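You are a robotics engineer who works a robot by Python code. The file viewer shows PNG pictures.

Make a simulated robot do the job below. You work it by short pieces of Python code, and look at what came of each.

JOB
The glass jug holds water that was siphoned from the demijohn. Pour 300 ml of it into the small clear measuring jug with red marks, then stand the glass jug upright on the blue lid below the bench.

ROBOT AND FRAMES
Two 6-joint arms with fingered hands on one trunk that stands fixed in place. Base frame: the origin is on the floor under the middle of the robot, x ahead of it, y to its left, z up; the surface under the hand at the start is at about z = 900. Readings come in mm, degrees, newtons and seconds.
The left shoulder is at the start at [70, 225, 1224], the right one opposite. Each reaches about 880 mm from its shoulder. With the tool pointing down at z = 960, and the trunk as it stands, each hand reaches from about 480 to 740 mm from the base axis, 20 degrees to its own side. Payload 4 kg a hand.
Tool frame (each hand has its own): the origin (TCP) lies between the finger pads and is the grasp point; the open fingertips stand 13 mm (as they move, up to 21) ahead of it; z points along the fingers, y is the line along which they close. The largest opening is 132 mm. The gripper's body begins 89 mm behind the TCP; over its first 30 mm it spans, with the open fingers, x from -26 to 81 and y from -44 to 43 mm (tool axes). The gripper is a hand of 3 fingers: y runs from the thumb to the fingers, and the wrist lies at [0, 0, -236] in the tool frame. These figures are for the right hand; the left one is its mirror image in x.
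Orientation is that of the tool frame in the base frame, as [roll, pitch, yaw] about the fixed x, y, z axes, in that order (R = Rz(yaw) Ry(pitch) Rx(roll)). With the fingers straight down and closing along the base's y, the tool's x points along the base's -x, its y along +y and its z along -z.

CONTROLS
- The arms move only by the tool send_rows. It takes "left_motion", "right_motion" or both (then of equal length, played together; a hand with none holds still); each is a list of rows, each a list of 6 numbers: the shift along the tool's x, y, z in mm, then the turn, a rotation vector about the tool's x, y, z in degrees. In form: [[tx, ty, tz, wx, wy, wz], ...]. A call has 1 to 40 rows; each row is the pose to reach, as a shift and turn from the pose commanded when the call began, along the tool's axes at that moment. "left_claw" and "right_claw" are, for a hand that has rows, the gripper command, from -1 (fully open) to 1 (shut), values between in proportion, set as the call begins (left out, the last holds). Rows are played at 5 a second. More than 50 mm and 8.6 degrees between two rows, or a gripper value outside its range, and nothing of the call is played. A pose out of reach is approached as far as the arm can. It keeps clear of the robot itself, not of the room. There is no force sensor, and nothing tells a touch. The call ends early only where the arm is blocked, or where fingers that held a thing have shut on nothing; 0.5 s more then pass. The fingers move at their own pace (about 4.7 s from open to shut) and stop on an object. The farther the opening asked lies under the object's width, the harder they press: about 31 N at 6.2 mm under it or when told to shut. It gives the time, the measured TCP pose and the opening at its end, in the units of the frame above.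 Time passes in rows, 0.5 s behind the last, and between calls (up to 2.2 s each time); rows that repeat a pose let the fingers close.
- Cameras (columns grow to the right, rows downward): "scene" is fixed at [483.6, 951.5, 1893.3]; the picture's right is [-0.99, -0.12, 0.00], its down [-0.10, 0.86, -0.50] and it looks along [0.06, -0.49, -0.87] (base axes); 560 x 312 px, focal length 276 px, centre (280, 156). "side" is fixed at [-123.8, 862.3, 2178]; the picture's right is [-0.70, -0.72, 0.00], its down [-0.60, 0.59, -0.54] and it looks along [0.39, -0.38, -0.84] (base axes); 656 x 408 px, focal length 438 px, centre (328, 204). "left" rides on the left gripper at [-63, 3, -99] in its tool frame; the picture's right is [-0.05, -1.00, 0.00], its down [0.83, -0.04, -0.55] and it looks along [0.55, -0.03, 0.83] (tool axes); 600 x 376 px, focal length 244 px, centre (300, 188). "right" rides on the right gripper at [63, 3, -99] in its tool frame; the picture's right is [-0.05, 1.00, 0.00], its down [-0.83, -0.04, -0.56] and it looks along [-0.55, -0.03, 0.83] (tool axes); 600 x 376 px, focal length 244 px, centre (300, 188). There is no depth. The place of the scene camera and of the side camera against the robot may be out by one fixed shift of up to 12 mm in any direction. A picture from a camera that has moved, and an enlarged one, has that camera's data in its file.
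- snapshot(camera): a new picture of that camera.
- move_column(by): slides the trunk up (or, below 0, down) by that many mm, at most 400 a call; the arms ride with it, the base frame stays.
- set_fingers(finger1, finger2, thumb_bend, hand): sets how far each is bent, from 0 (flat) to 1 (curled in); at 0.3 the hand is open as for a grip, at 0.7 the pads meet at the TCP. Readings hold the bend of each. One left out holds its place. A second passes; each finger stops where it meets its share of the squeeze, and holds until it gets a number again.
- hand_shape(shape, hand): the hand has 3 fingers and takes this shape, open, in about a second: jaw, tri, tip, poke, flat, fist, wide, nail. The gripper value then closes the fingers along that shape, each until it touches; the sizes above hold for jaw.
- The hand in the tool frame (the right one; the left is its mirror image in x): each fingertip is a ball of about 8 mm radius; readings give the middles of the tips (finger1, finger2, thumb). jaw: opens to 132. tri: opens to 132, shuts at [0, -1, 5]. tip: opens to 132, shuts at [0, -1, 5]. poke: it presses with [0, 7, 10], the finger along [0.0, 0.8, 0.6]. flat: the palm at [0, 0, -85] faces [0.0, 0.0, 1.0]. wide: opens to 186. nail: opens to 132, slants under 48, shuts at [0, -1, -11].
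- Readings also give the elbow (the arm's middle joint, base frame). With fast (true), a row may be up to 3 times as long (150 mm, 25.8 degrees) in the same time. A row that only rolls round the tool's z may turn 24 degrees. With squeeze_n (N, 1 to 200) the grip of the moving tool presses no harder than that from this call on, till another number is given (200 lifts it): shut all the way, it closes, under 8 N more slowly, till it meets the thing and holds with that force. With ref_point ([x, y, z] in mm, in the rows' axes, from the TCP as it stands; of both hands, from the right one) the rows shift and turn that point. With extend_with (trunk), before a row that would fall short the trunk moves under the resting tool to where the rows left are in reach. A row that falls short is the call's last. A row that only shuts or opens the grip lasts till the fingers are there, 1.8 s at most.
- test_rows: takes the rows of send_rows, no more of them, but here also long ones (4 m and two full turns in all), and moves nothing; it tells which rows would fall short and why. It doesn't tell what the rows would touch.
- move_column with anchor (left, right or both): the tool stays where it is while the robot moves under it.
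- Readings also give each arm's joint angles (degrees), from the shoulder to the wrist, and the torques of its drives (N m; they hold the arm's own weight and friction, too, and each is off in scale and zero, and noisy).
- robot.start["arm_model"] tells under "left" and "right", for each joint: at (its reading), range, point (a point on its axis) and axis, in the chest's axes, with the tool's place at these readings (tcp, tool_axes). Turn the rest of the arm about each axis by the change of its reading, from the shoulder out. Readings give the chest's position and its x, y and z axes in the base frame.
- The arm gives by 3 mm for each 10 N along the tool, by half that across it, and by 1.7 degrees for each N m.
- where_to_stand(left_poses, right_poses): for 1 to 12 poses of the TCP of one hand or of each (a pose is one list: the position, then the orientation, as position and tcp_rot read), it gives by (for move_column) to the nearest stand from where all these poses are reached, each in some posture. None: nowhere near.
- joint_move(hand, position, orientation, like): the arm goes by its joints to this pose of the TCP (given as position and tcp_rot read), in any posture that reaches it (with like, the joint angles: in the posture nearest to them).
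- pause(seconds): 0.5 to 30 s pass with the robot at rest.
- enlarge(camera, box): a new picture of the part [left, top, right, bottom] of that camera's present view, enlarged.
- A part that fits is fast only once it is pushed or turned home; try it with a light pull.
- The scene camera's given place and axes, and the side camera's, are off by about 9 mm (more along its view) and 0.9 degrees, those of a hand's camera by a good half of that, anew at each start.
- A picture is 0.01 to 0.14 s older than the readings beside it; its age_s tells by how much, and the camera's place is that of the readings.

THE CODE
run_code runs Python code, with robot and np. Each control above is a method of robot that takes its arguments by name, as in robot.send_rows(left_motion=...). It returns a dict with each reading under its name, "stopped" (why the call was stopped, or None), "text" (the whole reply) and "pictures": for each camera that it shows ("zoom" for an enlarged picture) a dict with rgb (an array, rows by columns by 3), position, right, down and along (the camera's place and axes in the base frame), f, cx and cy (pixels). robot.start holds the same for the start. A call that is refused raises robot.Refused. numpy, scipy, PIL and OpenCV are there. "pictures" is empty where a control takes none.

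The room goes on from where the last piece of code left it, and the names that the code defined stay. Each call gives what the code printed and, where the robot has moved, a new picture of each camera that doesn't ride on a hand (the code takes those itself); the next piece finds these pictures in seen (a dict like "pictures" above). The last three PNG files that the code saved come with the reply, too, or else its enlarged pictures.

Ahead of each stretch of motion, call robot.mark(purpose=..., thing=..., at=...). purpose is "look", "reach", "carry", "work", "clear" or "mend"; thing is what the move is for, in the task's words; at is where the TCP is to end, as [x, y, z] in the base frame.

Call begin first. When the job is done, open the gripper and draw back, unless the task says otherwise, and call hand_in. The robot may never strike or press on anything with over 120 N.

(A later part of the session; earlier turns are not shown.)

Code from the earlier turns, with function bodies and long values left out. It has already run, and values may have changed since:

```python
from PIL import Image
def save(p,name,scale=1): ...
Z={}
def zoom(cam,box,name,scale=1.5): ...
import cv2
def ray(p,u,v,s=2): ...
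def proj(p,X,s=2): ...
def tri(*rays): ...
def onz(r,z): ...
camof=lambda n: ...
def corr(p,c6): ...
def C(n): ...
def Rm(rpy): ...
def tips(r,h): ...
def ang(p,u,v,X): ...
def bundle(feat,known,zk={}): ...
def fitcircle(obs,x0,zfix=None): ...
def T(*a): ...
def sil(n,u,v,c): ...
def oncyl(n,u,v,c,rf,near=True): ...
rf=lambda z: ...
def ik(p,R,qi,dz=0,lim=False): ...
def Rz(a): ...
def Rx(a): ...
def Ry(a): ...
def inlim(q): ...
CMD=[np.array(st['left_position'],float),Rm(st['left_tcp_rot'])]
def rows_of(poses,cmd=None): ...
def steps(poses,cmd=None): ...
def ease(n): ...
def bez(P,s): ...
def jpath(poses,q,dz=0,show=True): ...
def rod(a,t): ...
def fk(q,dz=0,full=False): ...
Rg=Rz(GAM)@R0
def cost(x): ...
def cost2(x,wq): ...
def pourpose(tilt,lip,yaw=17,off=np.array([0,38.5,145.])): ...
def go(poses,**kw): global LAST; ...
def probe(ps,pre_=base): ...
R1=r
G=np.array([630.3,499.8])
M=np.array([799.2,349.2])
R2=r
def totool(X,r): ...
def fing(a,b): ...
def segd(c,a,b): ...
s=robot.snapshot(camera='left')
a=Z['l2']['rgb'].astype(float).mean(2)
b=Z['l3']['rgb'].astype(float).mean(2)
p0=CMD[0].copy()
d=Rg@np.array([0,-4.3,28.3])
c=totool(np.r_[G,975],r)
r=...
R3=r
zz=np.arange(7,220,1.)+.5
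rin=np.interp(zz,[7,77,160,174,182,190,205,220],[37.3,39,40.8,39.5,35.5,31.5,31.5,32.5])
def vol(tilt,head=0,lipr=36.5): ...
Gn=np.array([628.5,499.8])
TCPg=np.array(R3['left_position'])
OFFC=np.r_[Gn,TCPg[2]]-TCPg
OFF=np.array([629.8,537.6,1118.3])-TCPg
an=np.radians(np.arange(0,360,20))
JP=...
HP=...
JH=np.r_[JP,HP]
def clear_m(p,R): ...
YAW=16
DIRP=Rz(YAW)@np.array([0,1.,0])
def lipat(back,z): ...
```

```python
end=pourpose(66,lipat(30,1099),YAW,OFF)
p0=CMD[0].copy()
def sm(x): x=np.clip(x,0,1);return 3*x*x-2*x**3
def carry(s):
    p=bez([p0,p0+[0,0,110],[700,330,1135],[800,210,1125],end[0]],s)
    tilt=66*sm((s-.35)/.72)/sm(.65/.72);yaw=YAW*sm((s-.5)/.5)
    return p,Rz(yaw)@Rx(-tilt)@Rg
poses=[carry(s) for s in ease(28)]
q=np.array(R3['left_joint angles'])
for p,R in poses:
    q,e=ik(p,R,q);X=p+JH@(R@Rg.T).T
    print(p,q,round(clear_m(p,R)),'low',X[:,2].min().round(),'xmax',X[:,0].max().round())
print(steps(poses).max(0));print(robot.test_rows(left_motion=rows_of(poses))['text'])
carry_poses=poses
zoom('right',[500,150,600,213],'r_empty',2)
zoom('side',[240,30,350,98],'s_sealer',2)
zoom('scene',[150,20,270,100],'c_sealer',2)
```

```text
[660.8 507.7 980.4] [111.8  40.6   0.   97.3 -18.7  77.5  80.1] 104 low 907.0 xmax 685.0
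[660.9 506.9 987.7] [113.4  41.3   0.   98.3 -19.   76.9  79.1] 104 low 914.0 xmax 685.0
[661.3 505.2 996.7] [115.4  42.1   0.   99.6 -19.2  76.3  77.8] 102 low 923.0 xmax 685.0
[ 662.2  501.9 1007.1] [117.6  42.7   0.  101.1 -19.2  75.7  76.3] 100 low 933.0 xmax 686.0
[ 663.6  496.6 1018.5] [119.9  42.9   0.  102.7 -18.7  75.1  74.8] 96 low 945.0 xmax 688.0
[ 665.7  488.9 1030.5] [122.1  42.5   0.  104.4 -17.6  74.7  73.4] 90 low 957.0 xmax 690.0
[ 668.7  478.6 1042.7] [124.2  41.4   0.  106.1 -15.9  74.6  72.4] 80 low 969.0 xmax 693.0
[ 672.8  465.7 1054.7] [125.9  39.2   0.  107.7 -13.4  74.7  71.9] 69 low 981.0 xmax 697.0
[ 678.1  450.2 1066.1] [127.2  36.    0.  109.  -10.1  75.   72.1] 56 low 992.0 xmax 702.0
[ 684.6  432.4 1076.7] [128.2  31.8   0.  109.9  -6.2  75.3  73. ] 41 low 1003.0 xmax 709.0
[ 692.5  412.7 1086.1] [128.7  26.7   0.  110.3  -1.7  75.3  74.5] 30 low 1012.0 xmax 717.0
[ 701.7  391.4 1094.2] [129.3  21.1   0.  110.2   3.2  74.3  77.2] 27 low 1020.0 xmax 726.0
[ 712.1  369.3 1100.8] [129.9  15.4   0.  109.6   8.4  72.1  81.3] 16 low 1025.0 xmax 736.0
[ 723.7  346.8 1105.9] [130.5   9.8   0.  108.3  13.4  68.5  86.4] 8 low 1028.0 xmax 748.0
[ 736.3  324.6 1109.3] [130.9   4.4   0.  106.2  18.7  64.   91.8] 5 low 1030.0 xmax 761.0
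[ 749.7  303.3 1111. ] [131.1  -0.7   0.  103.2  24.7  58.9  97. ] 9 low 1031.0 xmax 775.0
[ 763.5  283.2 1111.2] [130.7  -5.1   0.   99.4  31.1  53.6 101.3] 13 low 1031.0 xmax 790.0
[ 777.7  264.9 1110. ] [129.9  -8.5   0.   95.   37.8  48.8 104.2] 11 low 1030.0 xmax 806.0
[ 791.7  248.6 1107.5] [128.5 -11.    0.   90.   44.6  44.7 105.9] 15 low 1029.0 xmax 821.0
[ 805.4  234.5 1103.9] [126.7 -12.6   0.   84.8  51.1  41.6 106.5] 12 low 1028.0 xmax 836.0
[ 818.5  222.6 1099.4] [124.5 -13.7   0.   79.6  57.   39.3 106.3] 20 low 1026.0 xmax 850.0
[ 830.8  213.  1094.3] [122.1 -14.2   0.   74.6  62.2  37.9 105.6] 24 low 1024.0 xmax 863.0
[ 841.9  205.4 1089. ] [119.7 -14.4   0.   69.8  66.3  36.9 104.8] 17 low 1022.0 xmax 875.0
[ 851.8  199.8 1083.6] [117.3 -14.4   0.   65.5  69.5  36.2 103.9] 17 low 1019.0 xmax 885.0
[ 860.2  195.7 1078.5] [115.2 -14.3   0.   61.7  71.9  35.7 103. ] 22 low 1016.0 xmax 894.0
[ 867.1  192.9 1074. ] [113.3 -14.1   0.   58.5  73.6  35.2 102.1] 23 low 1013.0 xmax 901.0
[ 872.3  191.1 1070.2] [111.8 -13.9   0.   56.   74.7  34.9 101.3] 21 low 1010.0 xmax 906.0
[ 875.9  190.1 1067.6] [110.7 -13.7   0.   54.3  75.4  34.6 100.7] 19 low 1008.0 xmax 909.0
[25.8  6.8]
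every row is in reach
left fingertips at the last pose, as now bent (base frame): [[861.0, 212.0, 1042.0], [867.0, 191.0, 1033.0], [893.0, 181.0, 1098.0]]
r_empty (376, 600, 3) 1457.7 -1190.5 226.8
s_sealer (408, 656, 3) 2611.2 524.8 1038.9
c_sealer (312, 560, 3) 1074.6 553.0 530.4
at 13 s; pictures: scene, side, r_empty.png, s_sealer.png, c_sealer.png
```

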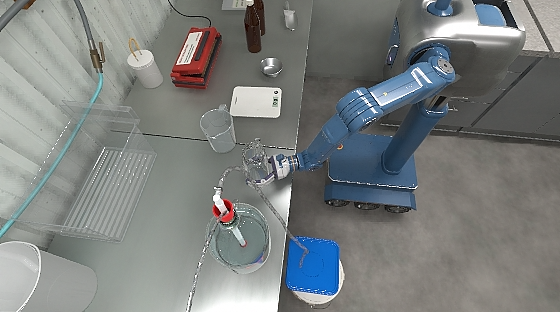

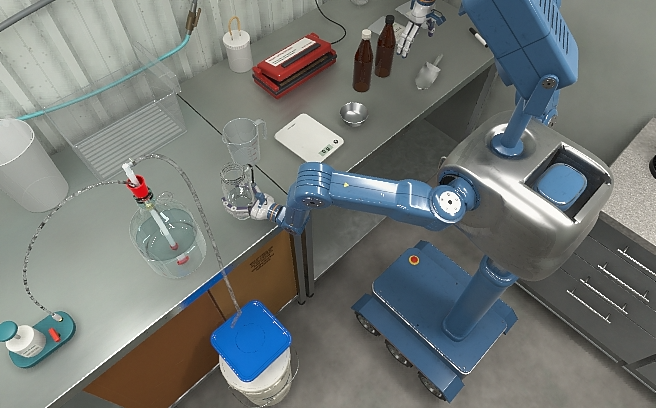

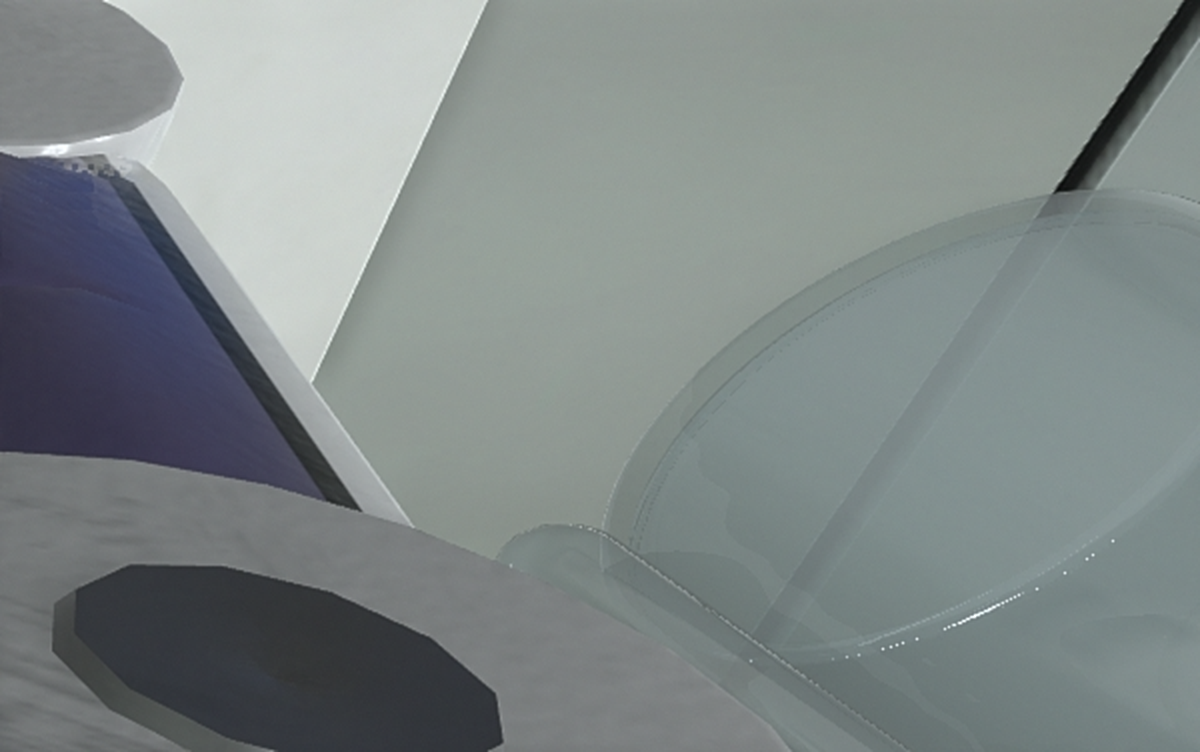

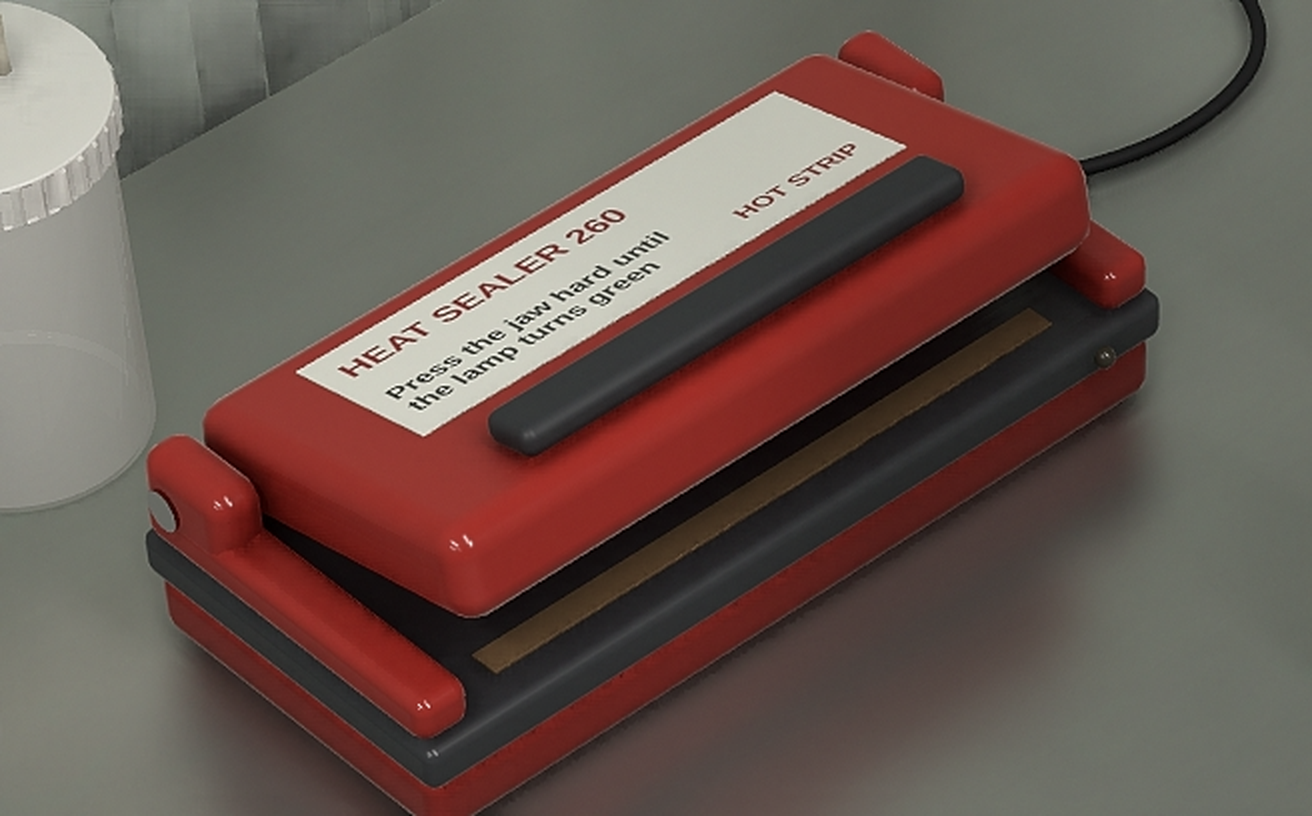

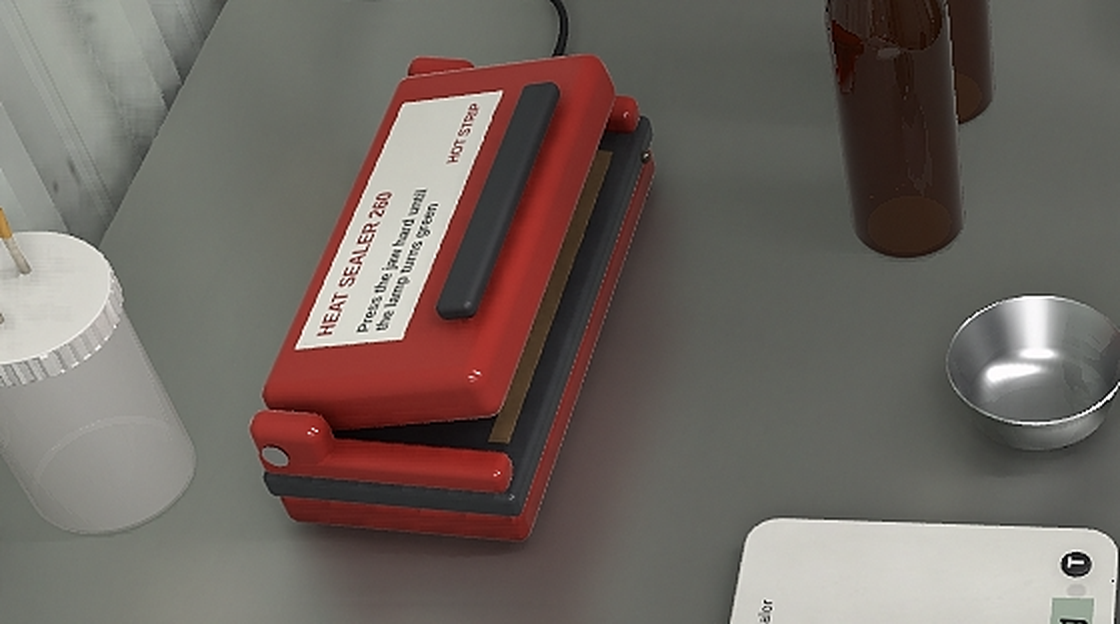

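```python
end=pourpose(62,lipat(30,1112),YAW,OFF)
def carry(s):
    p=bez([p0,p0+[0,0,130],[685,330,1200],[795,210,1170],end[0]],s)
    tilt=62*sm((s-.35)/.72)/sm(.65/.72);yaw=YAW*sm((s-.5)/.5)
    return p,Rz(yaw)@Rx(-tilt)@Rg
poses=[carry(s) for s in ease(30)]
cl=[round(clear_m(*x)) for x in poses];print(cl,steps(poses).max(0))
Qc=jpath(poses,np.array(R3['left_joint angles']),show=False);print(Qc.min(0),Qc.max(0))
t=robot.test_rows(left_motion=rows_of(poses))['text'];print(t)
if min(cl)>=20 and 'every row' in t:
    robot.mark(purpose='carry',thing='glass jug',at=[float(round(a)) for a in end[0]])
    R4=go(poses)
    zoom('scene',[172,83,292,155],'c_p0',2)
    Z['l5']=robot.snapshot(camera='left')['pictures']['left'];save(Z['l5'],'l5.png',2)
    zoom('side',[180,75,330,170],'s_p0',2)
```

```text
[104, 104, 103, 101, 98, 93, 86, 77, 67, 60, 57, 49, 38, 30, 30, 30, 32, 36, 35, 31, 40, 39, 35, 39, 34, 26, 23, 25, 26, 24] [24.2  6. ]
[110.5 -14.9   0.   53.7 -19.6  36.1  68.2] [137.8  44.4   0.  113.7  76.5  77.4 102. ]
every row is in reach
left fingertips at the last pose, as now bent (base frame): [[860.0, 216.0, 1047.0], [866.0, 195.0, 1036.0], [892.0, 182.0, 1100.0]]
stopped None t 19.8 pos [873.4, 190.9, 1072.2] err [-1.8 -1.7  1.6] roterr [0.24, 0.25, 0.19] w 54.8
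 q [111.2, -14.4, 0.0, 54.4, 77.3, 36.4, 95.4] tq [26.83, 1.3, 0.08, -10.11, -1.25, 1.65, 0.06] chest [24.8, 0.8, 1223.6] tips [[-12.5, 34.0, 3.7], [11.7, 34.1, 3.7], [0.2, -35.4, 2.1]] bend [0.54, 0.54, 0.51]
c_p0 (312, 560, 3) 1194.1 488.0 316.3
s_p0 (408, 656, 3) 1880.5 641.5 554.0
at 20 s; pictures: scene, side, c_p0.png, l5.png, s_p0.png
```

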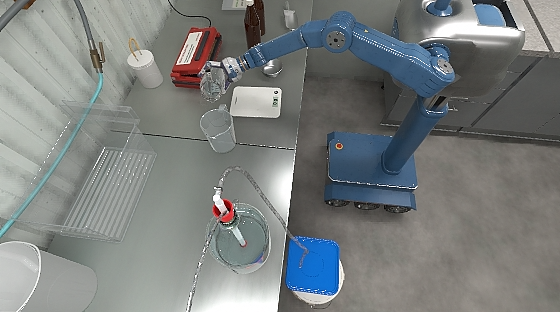

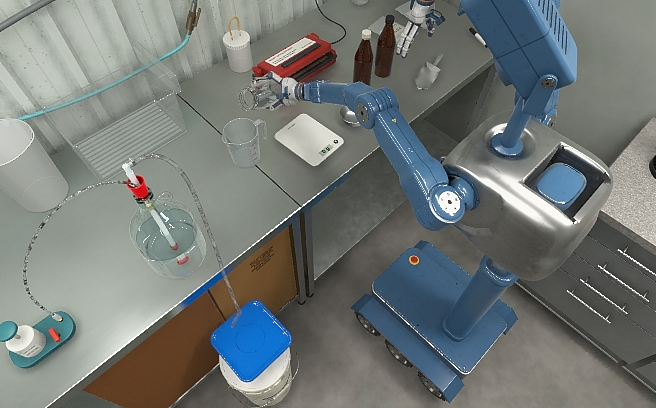

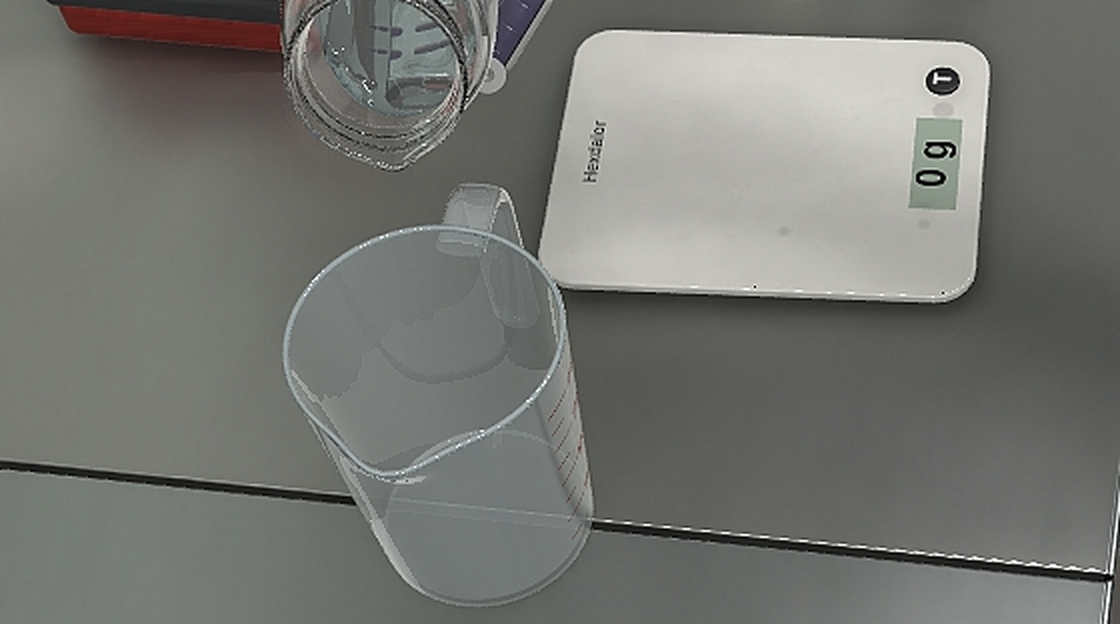

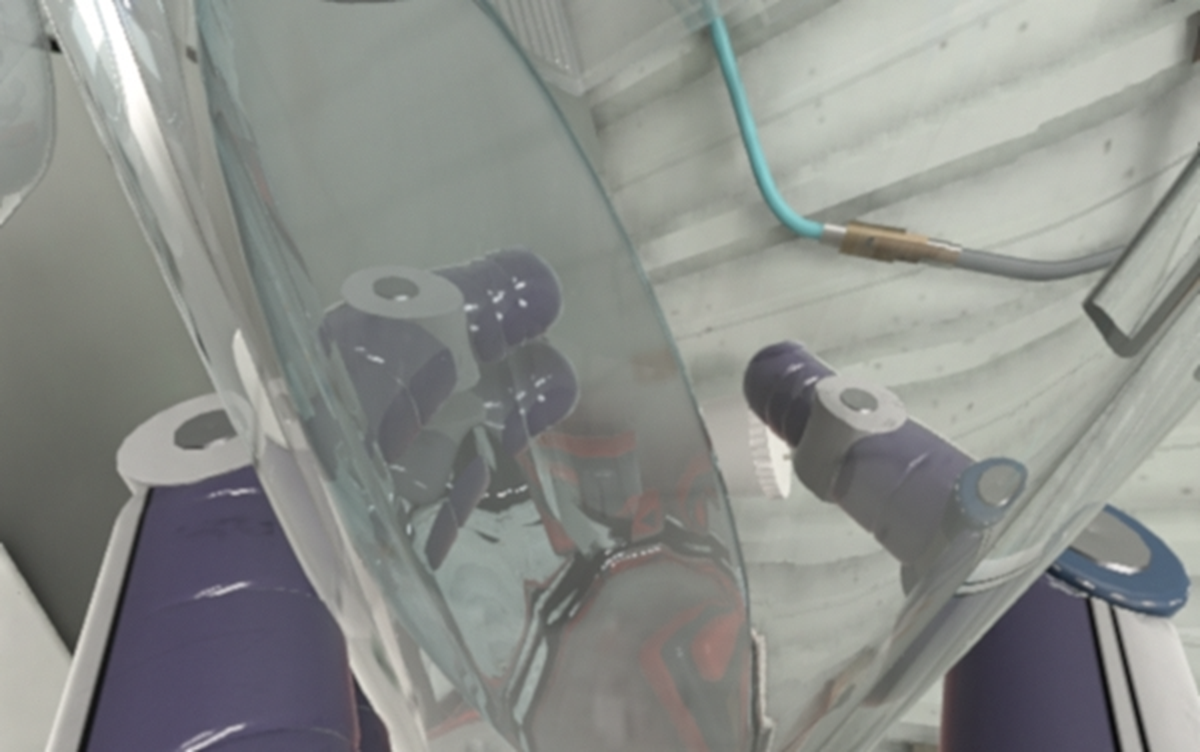

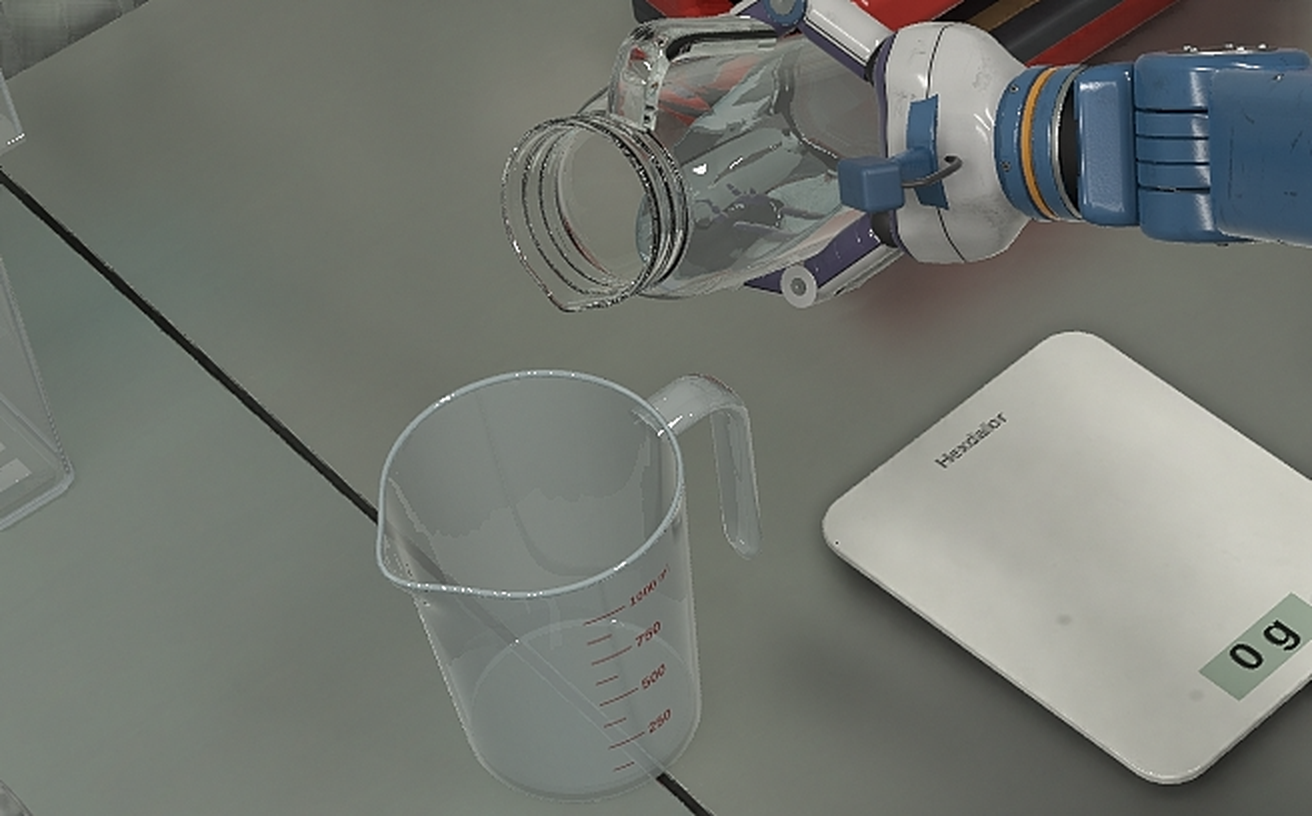

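```python
X,e=T(('c_p0',392,167),('s_p0',566,309));print(X,e,'aim',lipat(30,1112),'pred',np.array(R4['left_position'])+Rm(R4['left_tcp_rot'])@Rg.T@OFF)
SB=[195,105,305,173];CB=[172,103,266,155]
zoom('side',SB,'s_e',2);zoom('scene',CB,'c_e',2);zoom('right',[500,150,600,213],'r_e',2)
```

```text
[ 807.9  313.2 1108.7] [0.9 0.9] aim [ 807.5  320.4 1112. ] pred [ 805.4  318.3 1114.4]
s_e (408, 656, 3) 2611.2 793.2 591.6
c_e (312, 560, 3) 1641.6 643.4 316.9
r_e (376, 600, 3) 1457.7 -1190.5 226.8
at 20 s; pictures: s_e.png, c_e.png, r_e.png
```

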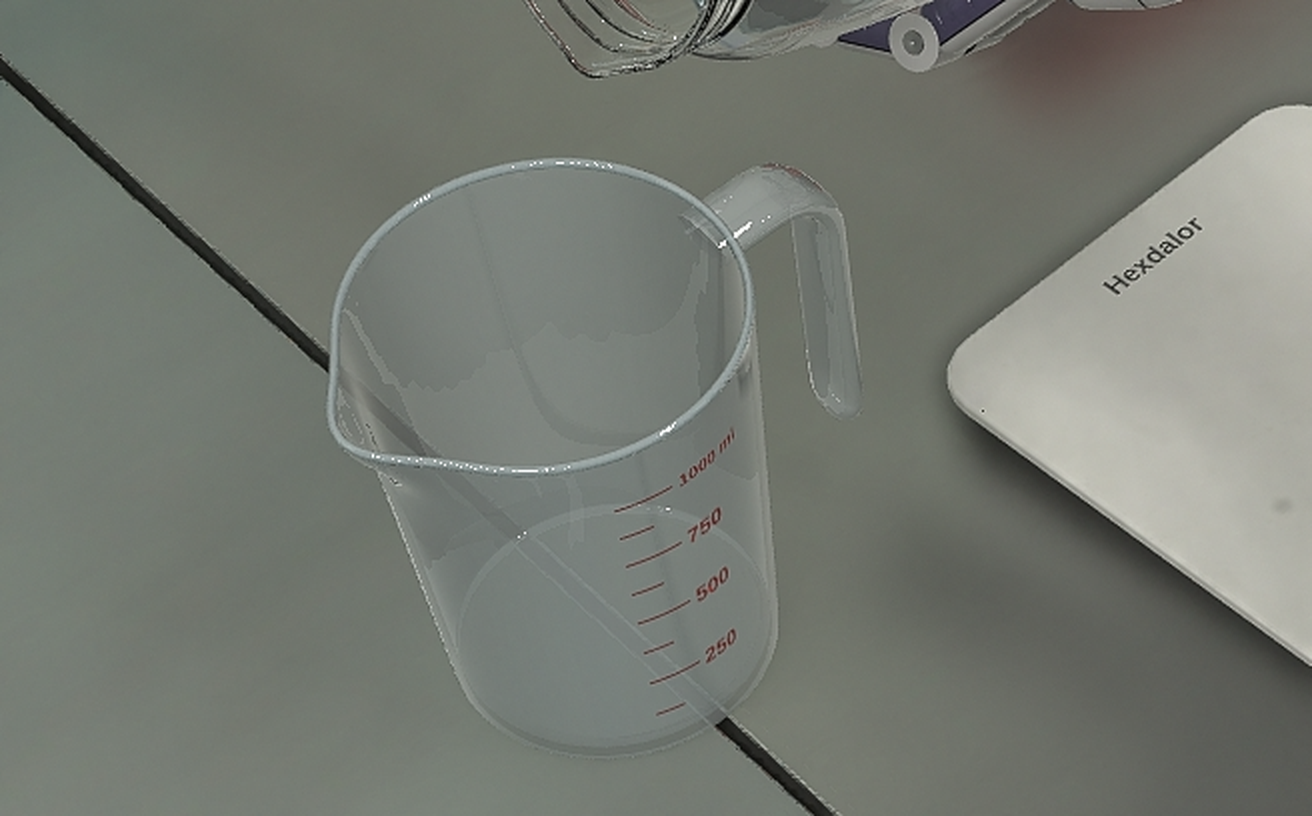

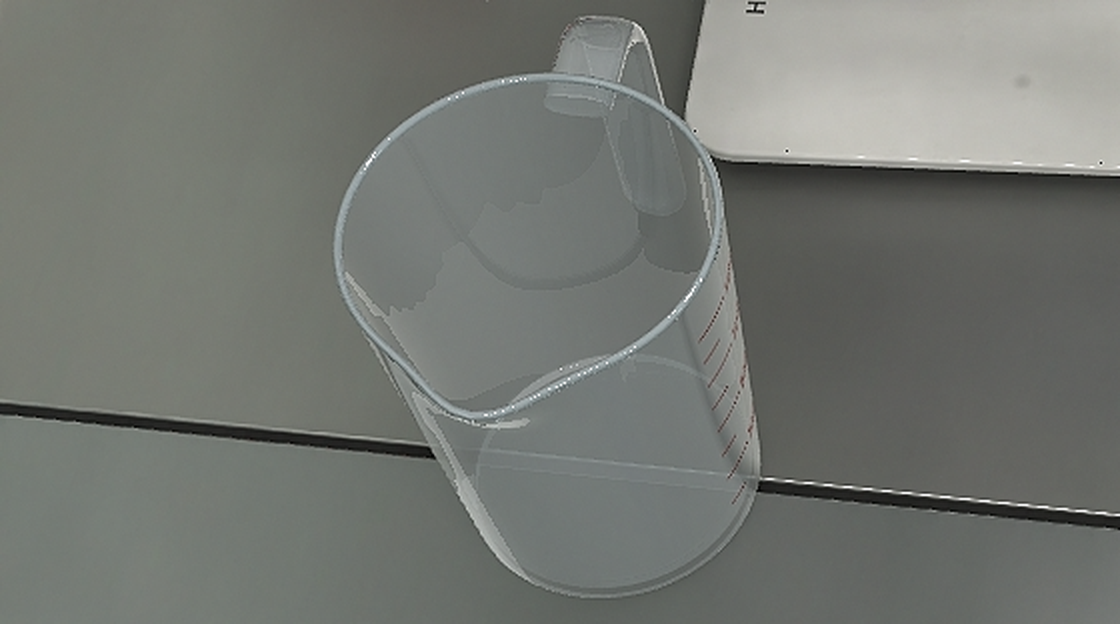

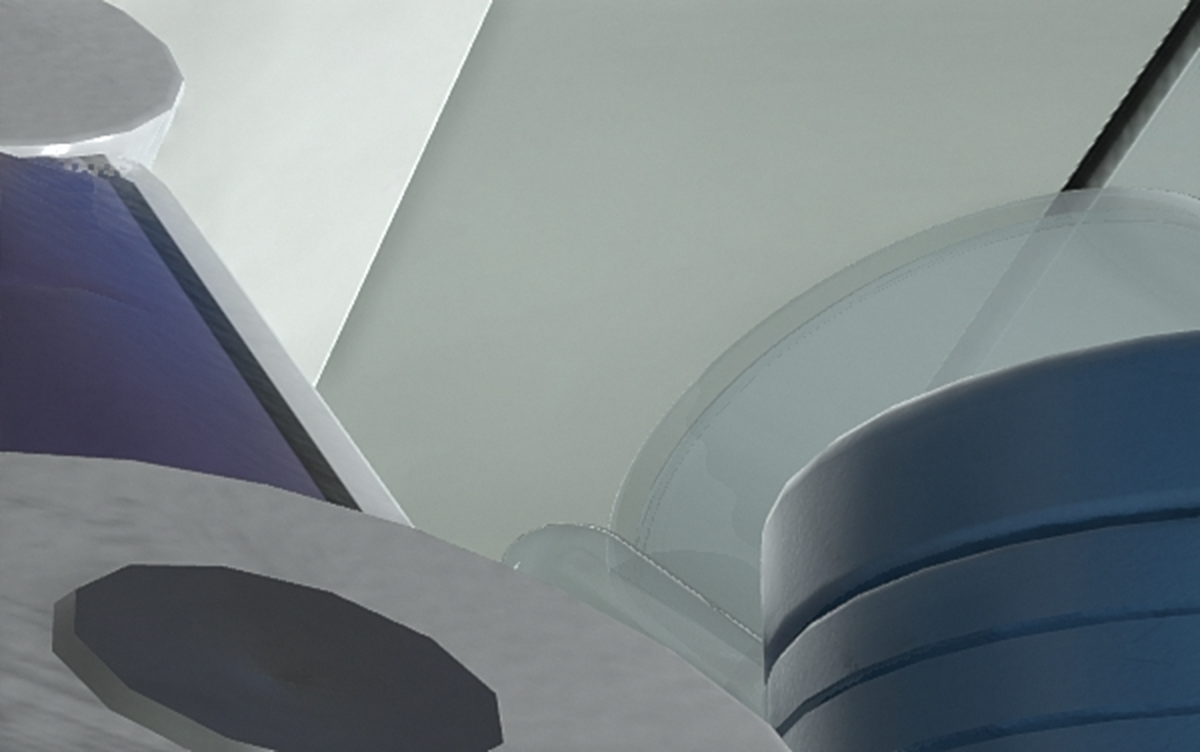

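```python
ADJ=np.array([-0.5,6.5,3])
def pp(t):
    z=np.interp(t,[62,66,70,75,80,85,90,100,110],[1112,1101,1092,1083,1076,1071,1068,1066,1066]);k=sm((t-62)/12)
    return pourpose(t,lipat(30-7*k,z)+ADJ*k,YAW,OFF)
ts=[63.5,66,68.5,71,73,74.5,75.5]+list(np.arange(76.2,87.6,0.47))
poses=[pp(t) for t in ts];print(len(poses),ts[-1],min(clear_m(x[0]-ADJ,x[1]) for x in poses))
t=robot.test_rows(left_motion=rows_of(poses))['text'];print(t)
def look(tag):
    zoom('right',[500,150,600,213],'r_'+tag,2);zoom('scene',[172,97,276,155],'c_'+tag,2);zoom('side',SB,'s_'+tag,2)
if 'every row' in t:
    robot.mark(purpose='work',thing='pour 300 ml from the glass jug into the measuring jug',at=[float(round(a)) for a in poses[-1][0]])
    R5=go(poses);TILT=ts[-1]
    look('p1')
```

```text
32 87.47999999999998 14.296330571518398
every row is in reach
left fingertips at the last pose, as now bent (base frame): [[862.0, 213.0, 1064.0], [869.0, 190.0, 1062.0], [887.0, 205.0, 1129.0]]
stopped None t 27.2 pos [873.7, 201.1, 1097.0] err [-0.2 -0.8  1. ] roterr [-0.13, 0.38, 0.22] w 55.1
 q [118.8, -10.4, 0.0, 63.6, 63.4, 25.5, 130.8] tq [25.23, 1.98, 0.06, -9.74, -0.93, 1.83, 0.03] chest [24.6, 0.9, 1223.6] tips [[-12.2, 34.4, 3.5], [11.7, 34.1, 3.7], [0.2, -35.4, 2.1]] bend [0.54, 0.54, 0.52]
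r_p1 (376, 600, 3) 1457.7 -1190.5 226.8
c_p1 (312, 560, 3) 1482.3 581.2 317.4
s_p1 (408, 656, 3) 2611.2 793.2 591.6
at 29 s; pictures: scene, side, r_p1.png, c_p1.png, s_p1.png
```

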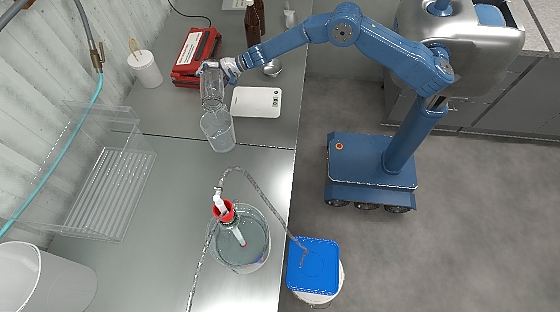

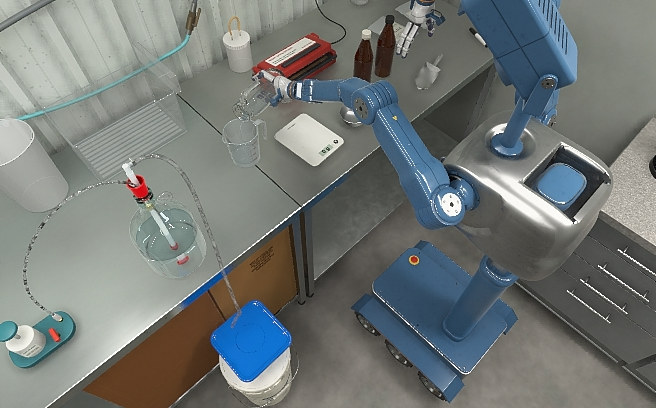

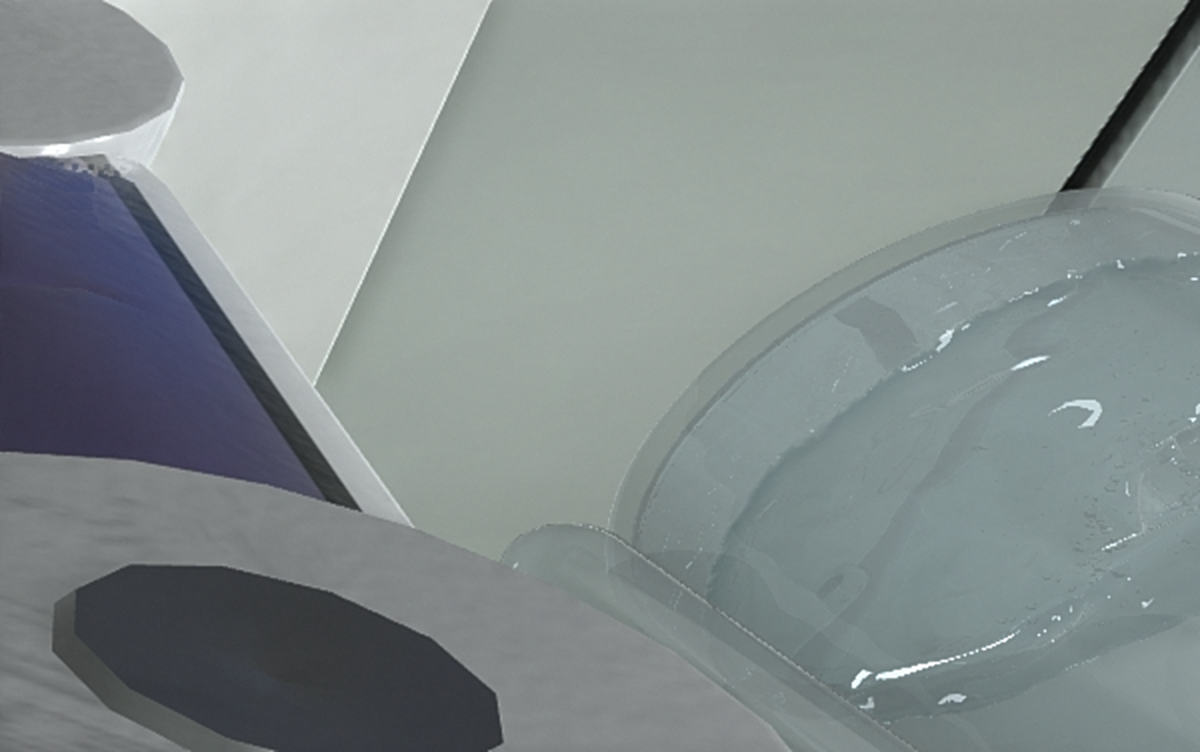

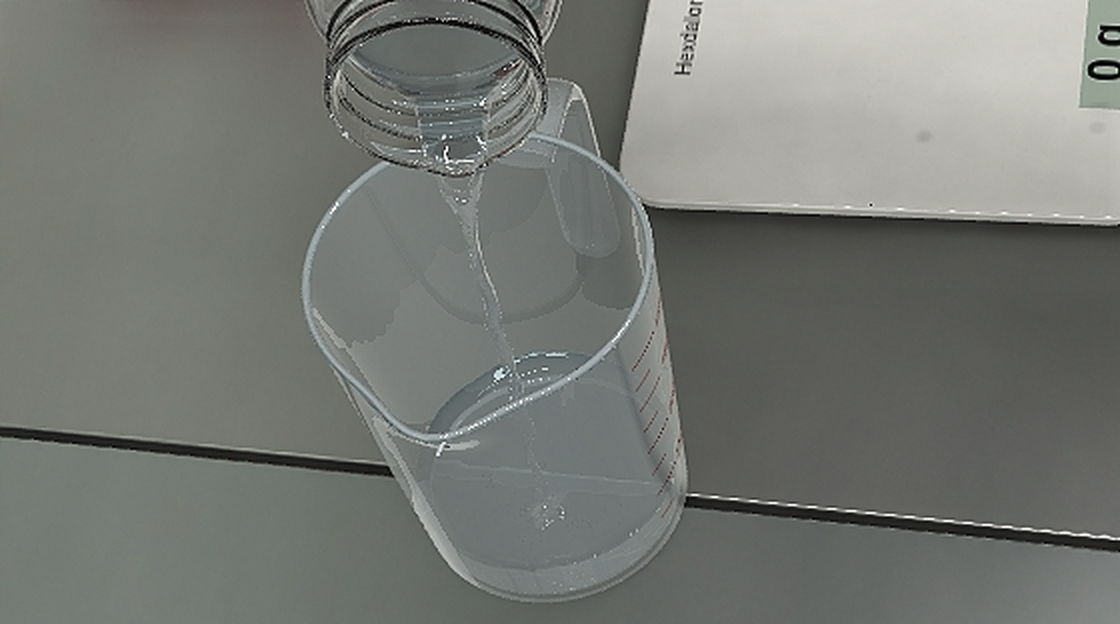

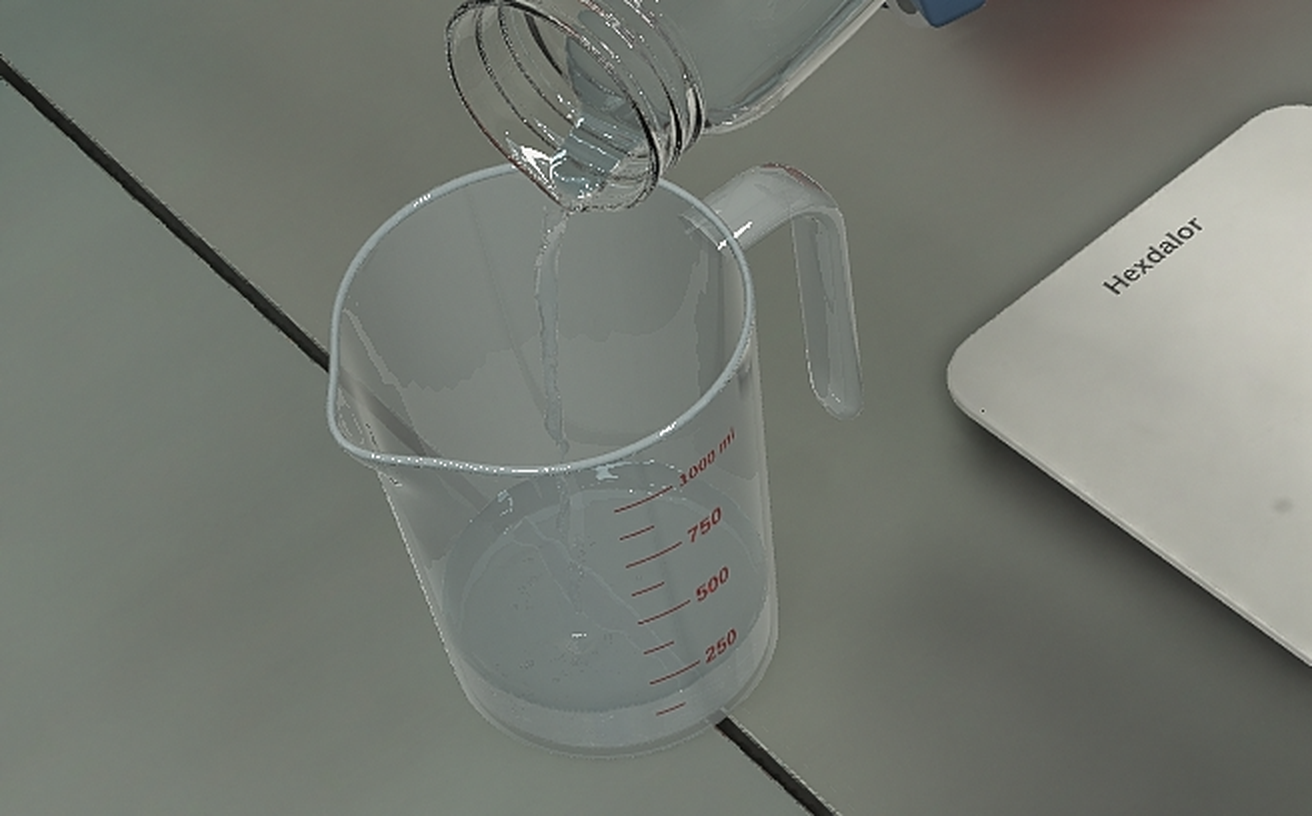

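```python
look('p2')
MV=np.array([0,125,250,375,500,750,1000]);MZ=np.array([903.3,920.0,936.0,951.4,966.3,994.4,1020.8])
rin_m=lambda z:48.0+z*8.7/146
M2=np.array([798.8,349.2])
def level(n,pts,near=True):
    z=np.array([oncyl(n,u,v,M2,rin_m,near)[2] for u,v in pts]);return z,np.interp(z,MZ,MV)
print(level('s_p1',[(600,712),(660,699),(540,707)]),level('s_p1',[(615,462)],False),level('c_p1',[(540,568),(600,556)]),level('c_p1',[(550,352)],False))
def crop(n,box,name,k=4):
    a=Z[n]['rgb'][box[1]//2:box[3]//2,box[0]//2:box[2]//2].astype(float)
    lo,hi=np.percentile(a,2),np.percentile(a,99);a=np.clip((a-lo)/(hi-lo),0,1)*255
    Image.fromarray(a.astype(np.uint8)).resize((a.shape[1]*k,a.shape[0]*k),Image.BICUBIC).save(name)
crop('s_p2',[400,400,820,780],'crop.png',6)
```

```text
r_p2 (376, 600, 3) 1457.7 -1190.5 226.8
c_p2 (312, 560, 3) 1482.3 581.2 317.4
s_p2 (408, 656, 3) 2611.2 793.2 591.6
(array([922.3, 923.1, 921.5]), array([143. , 149.3, 136.8])) (array([920.9]), array([131.8])) (array([925. , 922.7]), array([163.9, 146. ])) (array([922.3]), array([142.8]))
at 32 s; pictures: c_p2.png, s_p2.png, crop.png
```

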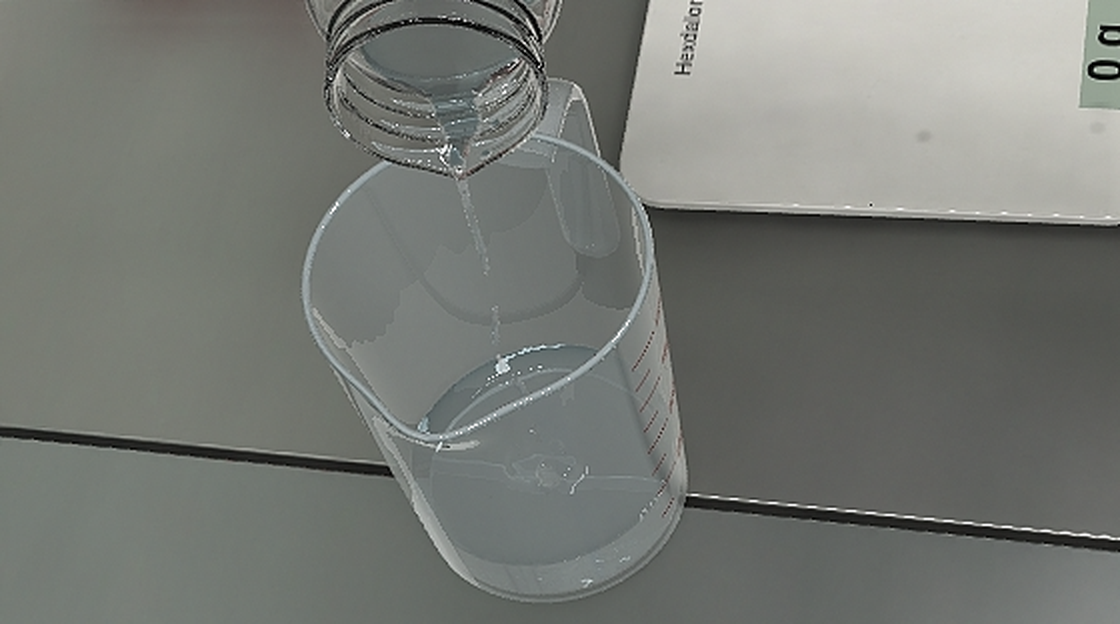

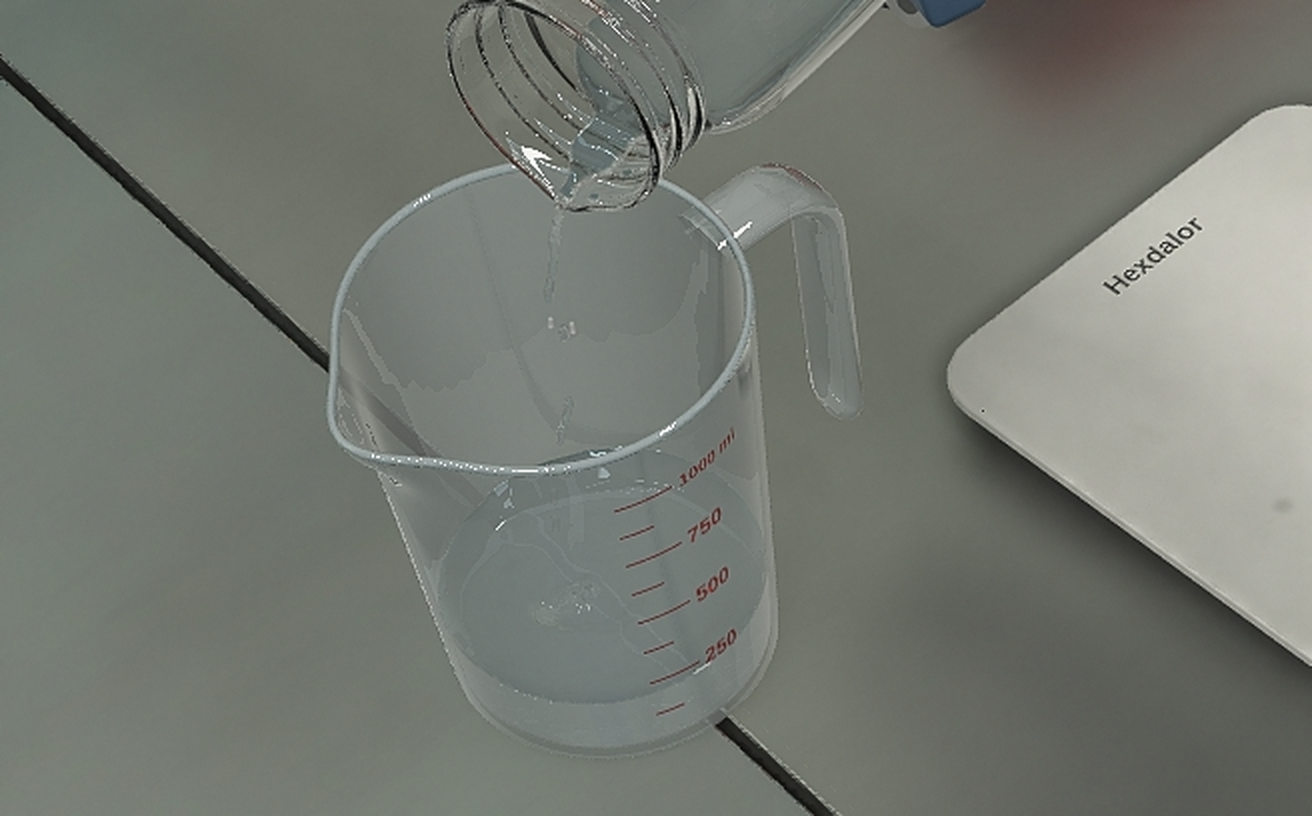

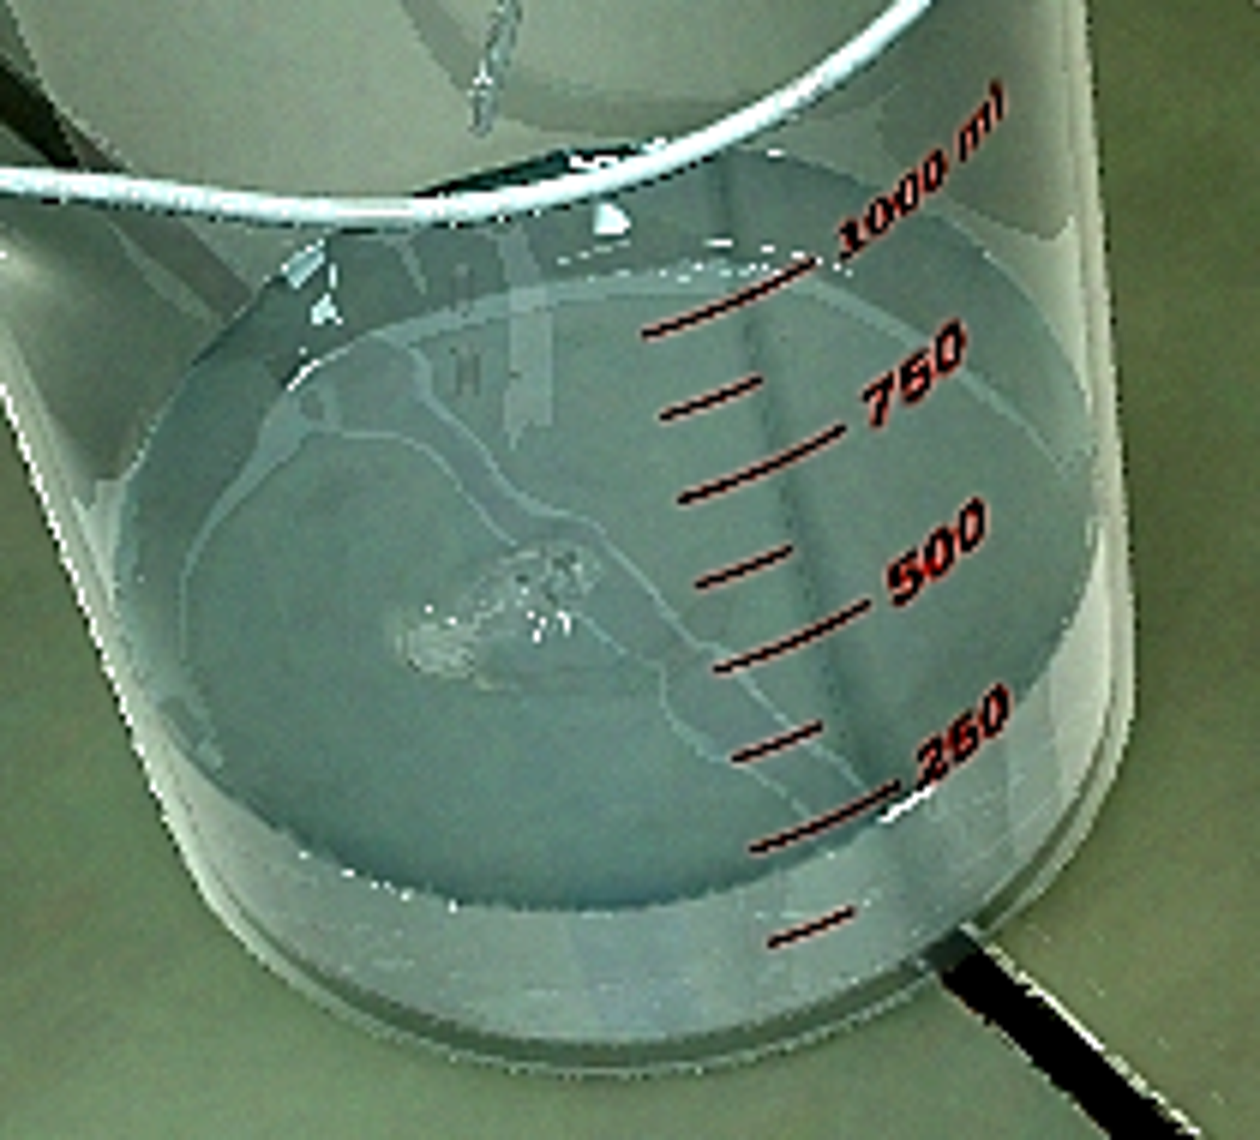

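```python
print(level('s_p2',[(600,703),(660,690),(540,699)]),level('s_p2',[(615,449),(660,451)],False),level('c_p2',[(540,565),(600,550)]),level('c_p2',[(555,345)],False))
ts=np.linspace(TILT,91.5,9)[1:]
R6=go([pp(t) for t in ts]);TILT=ts[-1]
look('p3');crop('s_p3',[400,400,820,780],'crop.png',6)
```

```text
(array([927. , 927.5, 926.1]), array([180. , 183.9, 172.9])) (array([926.6, 927.7]), array([176.6, 185.5])) (array([927.3, 926.8]), array([182.2, 178.4])) (array([926.4]), array([175.3]))
stopped None t 36.3 pos [872.2, 204.4, 1105.0] err [-1.2  0.6  0.6] roterr [0.05, 0.54, -0.01] w 55.1
 q [120.5, -9.7, 0.0, 65.5, 60.0, 24.1, 137.2] tq [24.97, 1.88, -0.03, -9.2, -0.67, 1.59, -0.08] chest [24.5, 0.9, 1223.6] tips [[-12.2, 34.4, 3.5], [11.7, 34.1, 3.7], [0.2, -35.4, 2.1]] bend [0.54, 0.54, 0.52]
r_p3 (376, 600, 3) 1457.7 -1190.5 226.8
c_p3 (312, 560, 3) 1482.3 581.2 317.4
s_p3 (408, 656, 3) 2611.2 793.2 591.6
at 37 s; pictures: scene, side, c_p3.png, s_p3.png, crop.png
```

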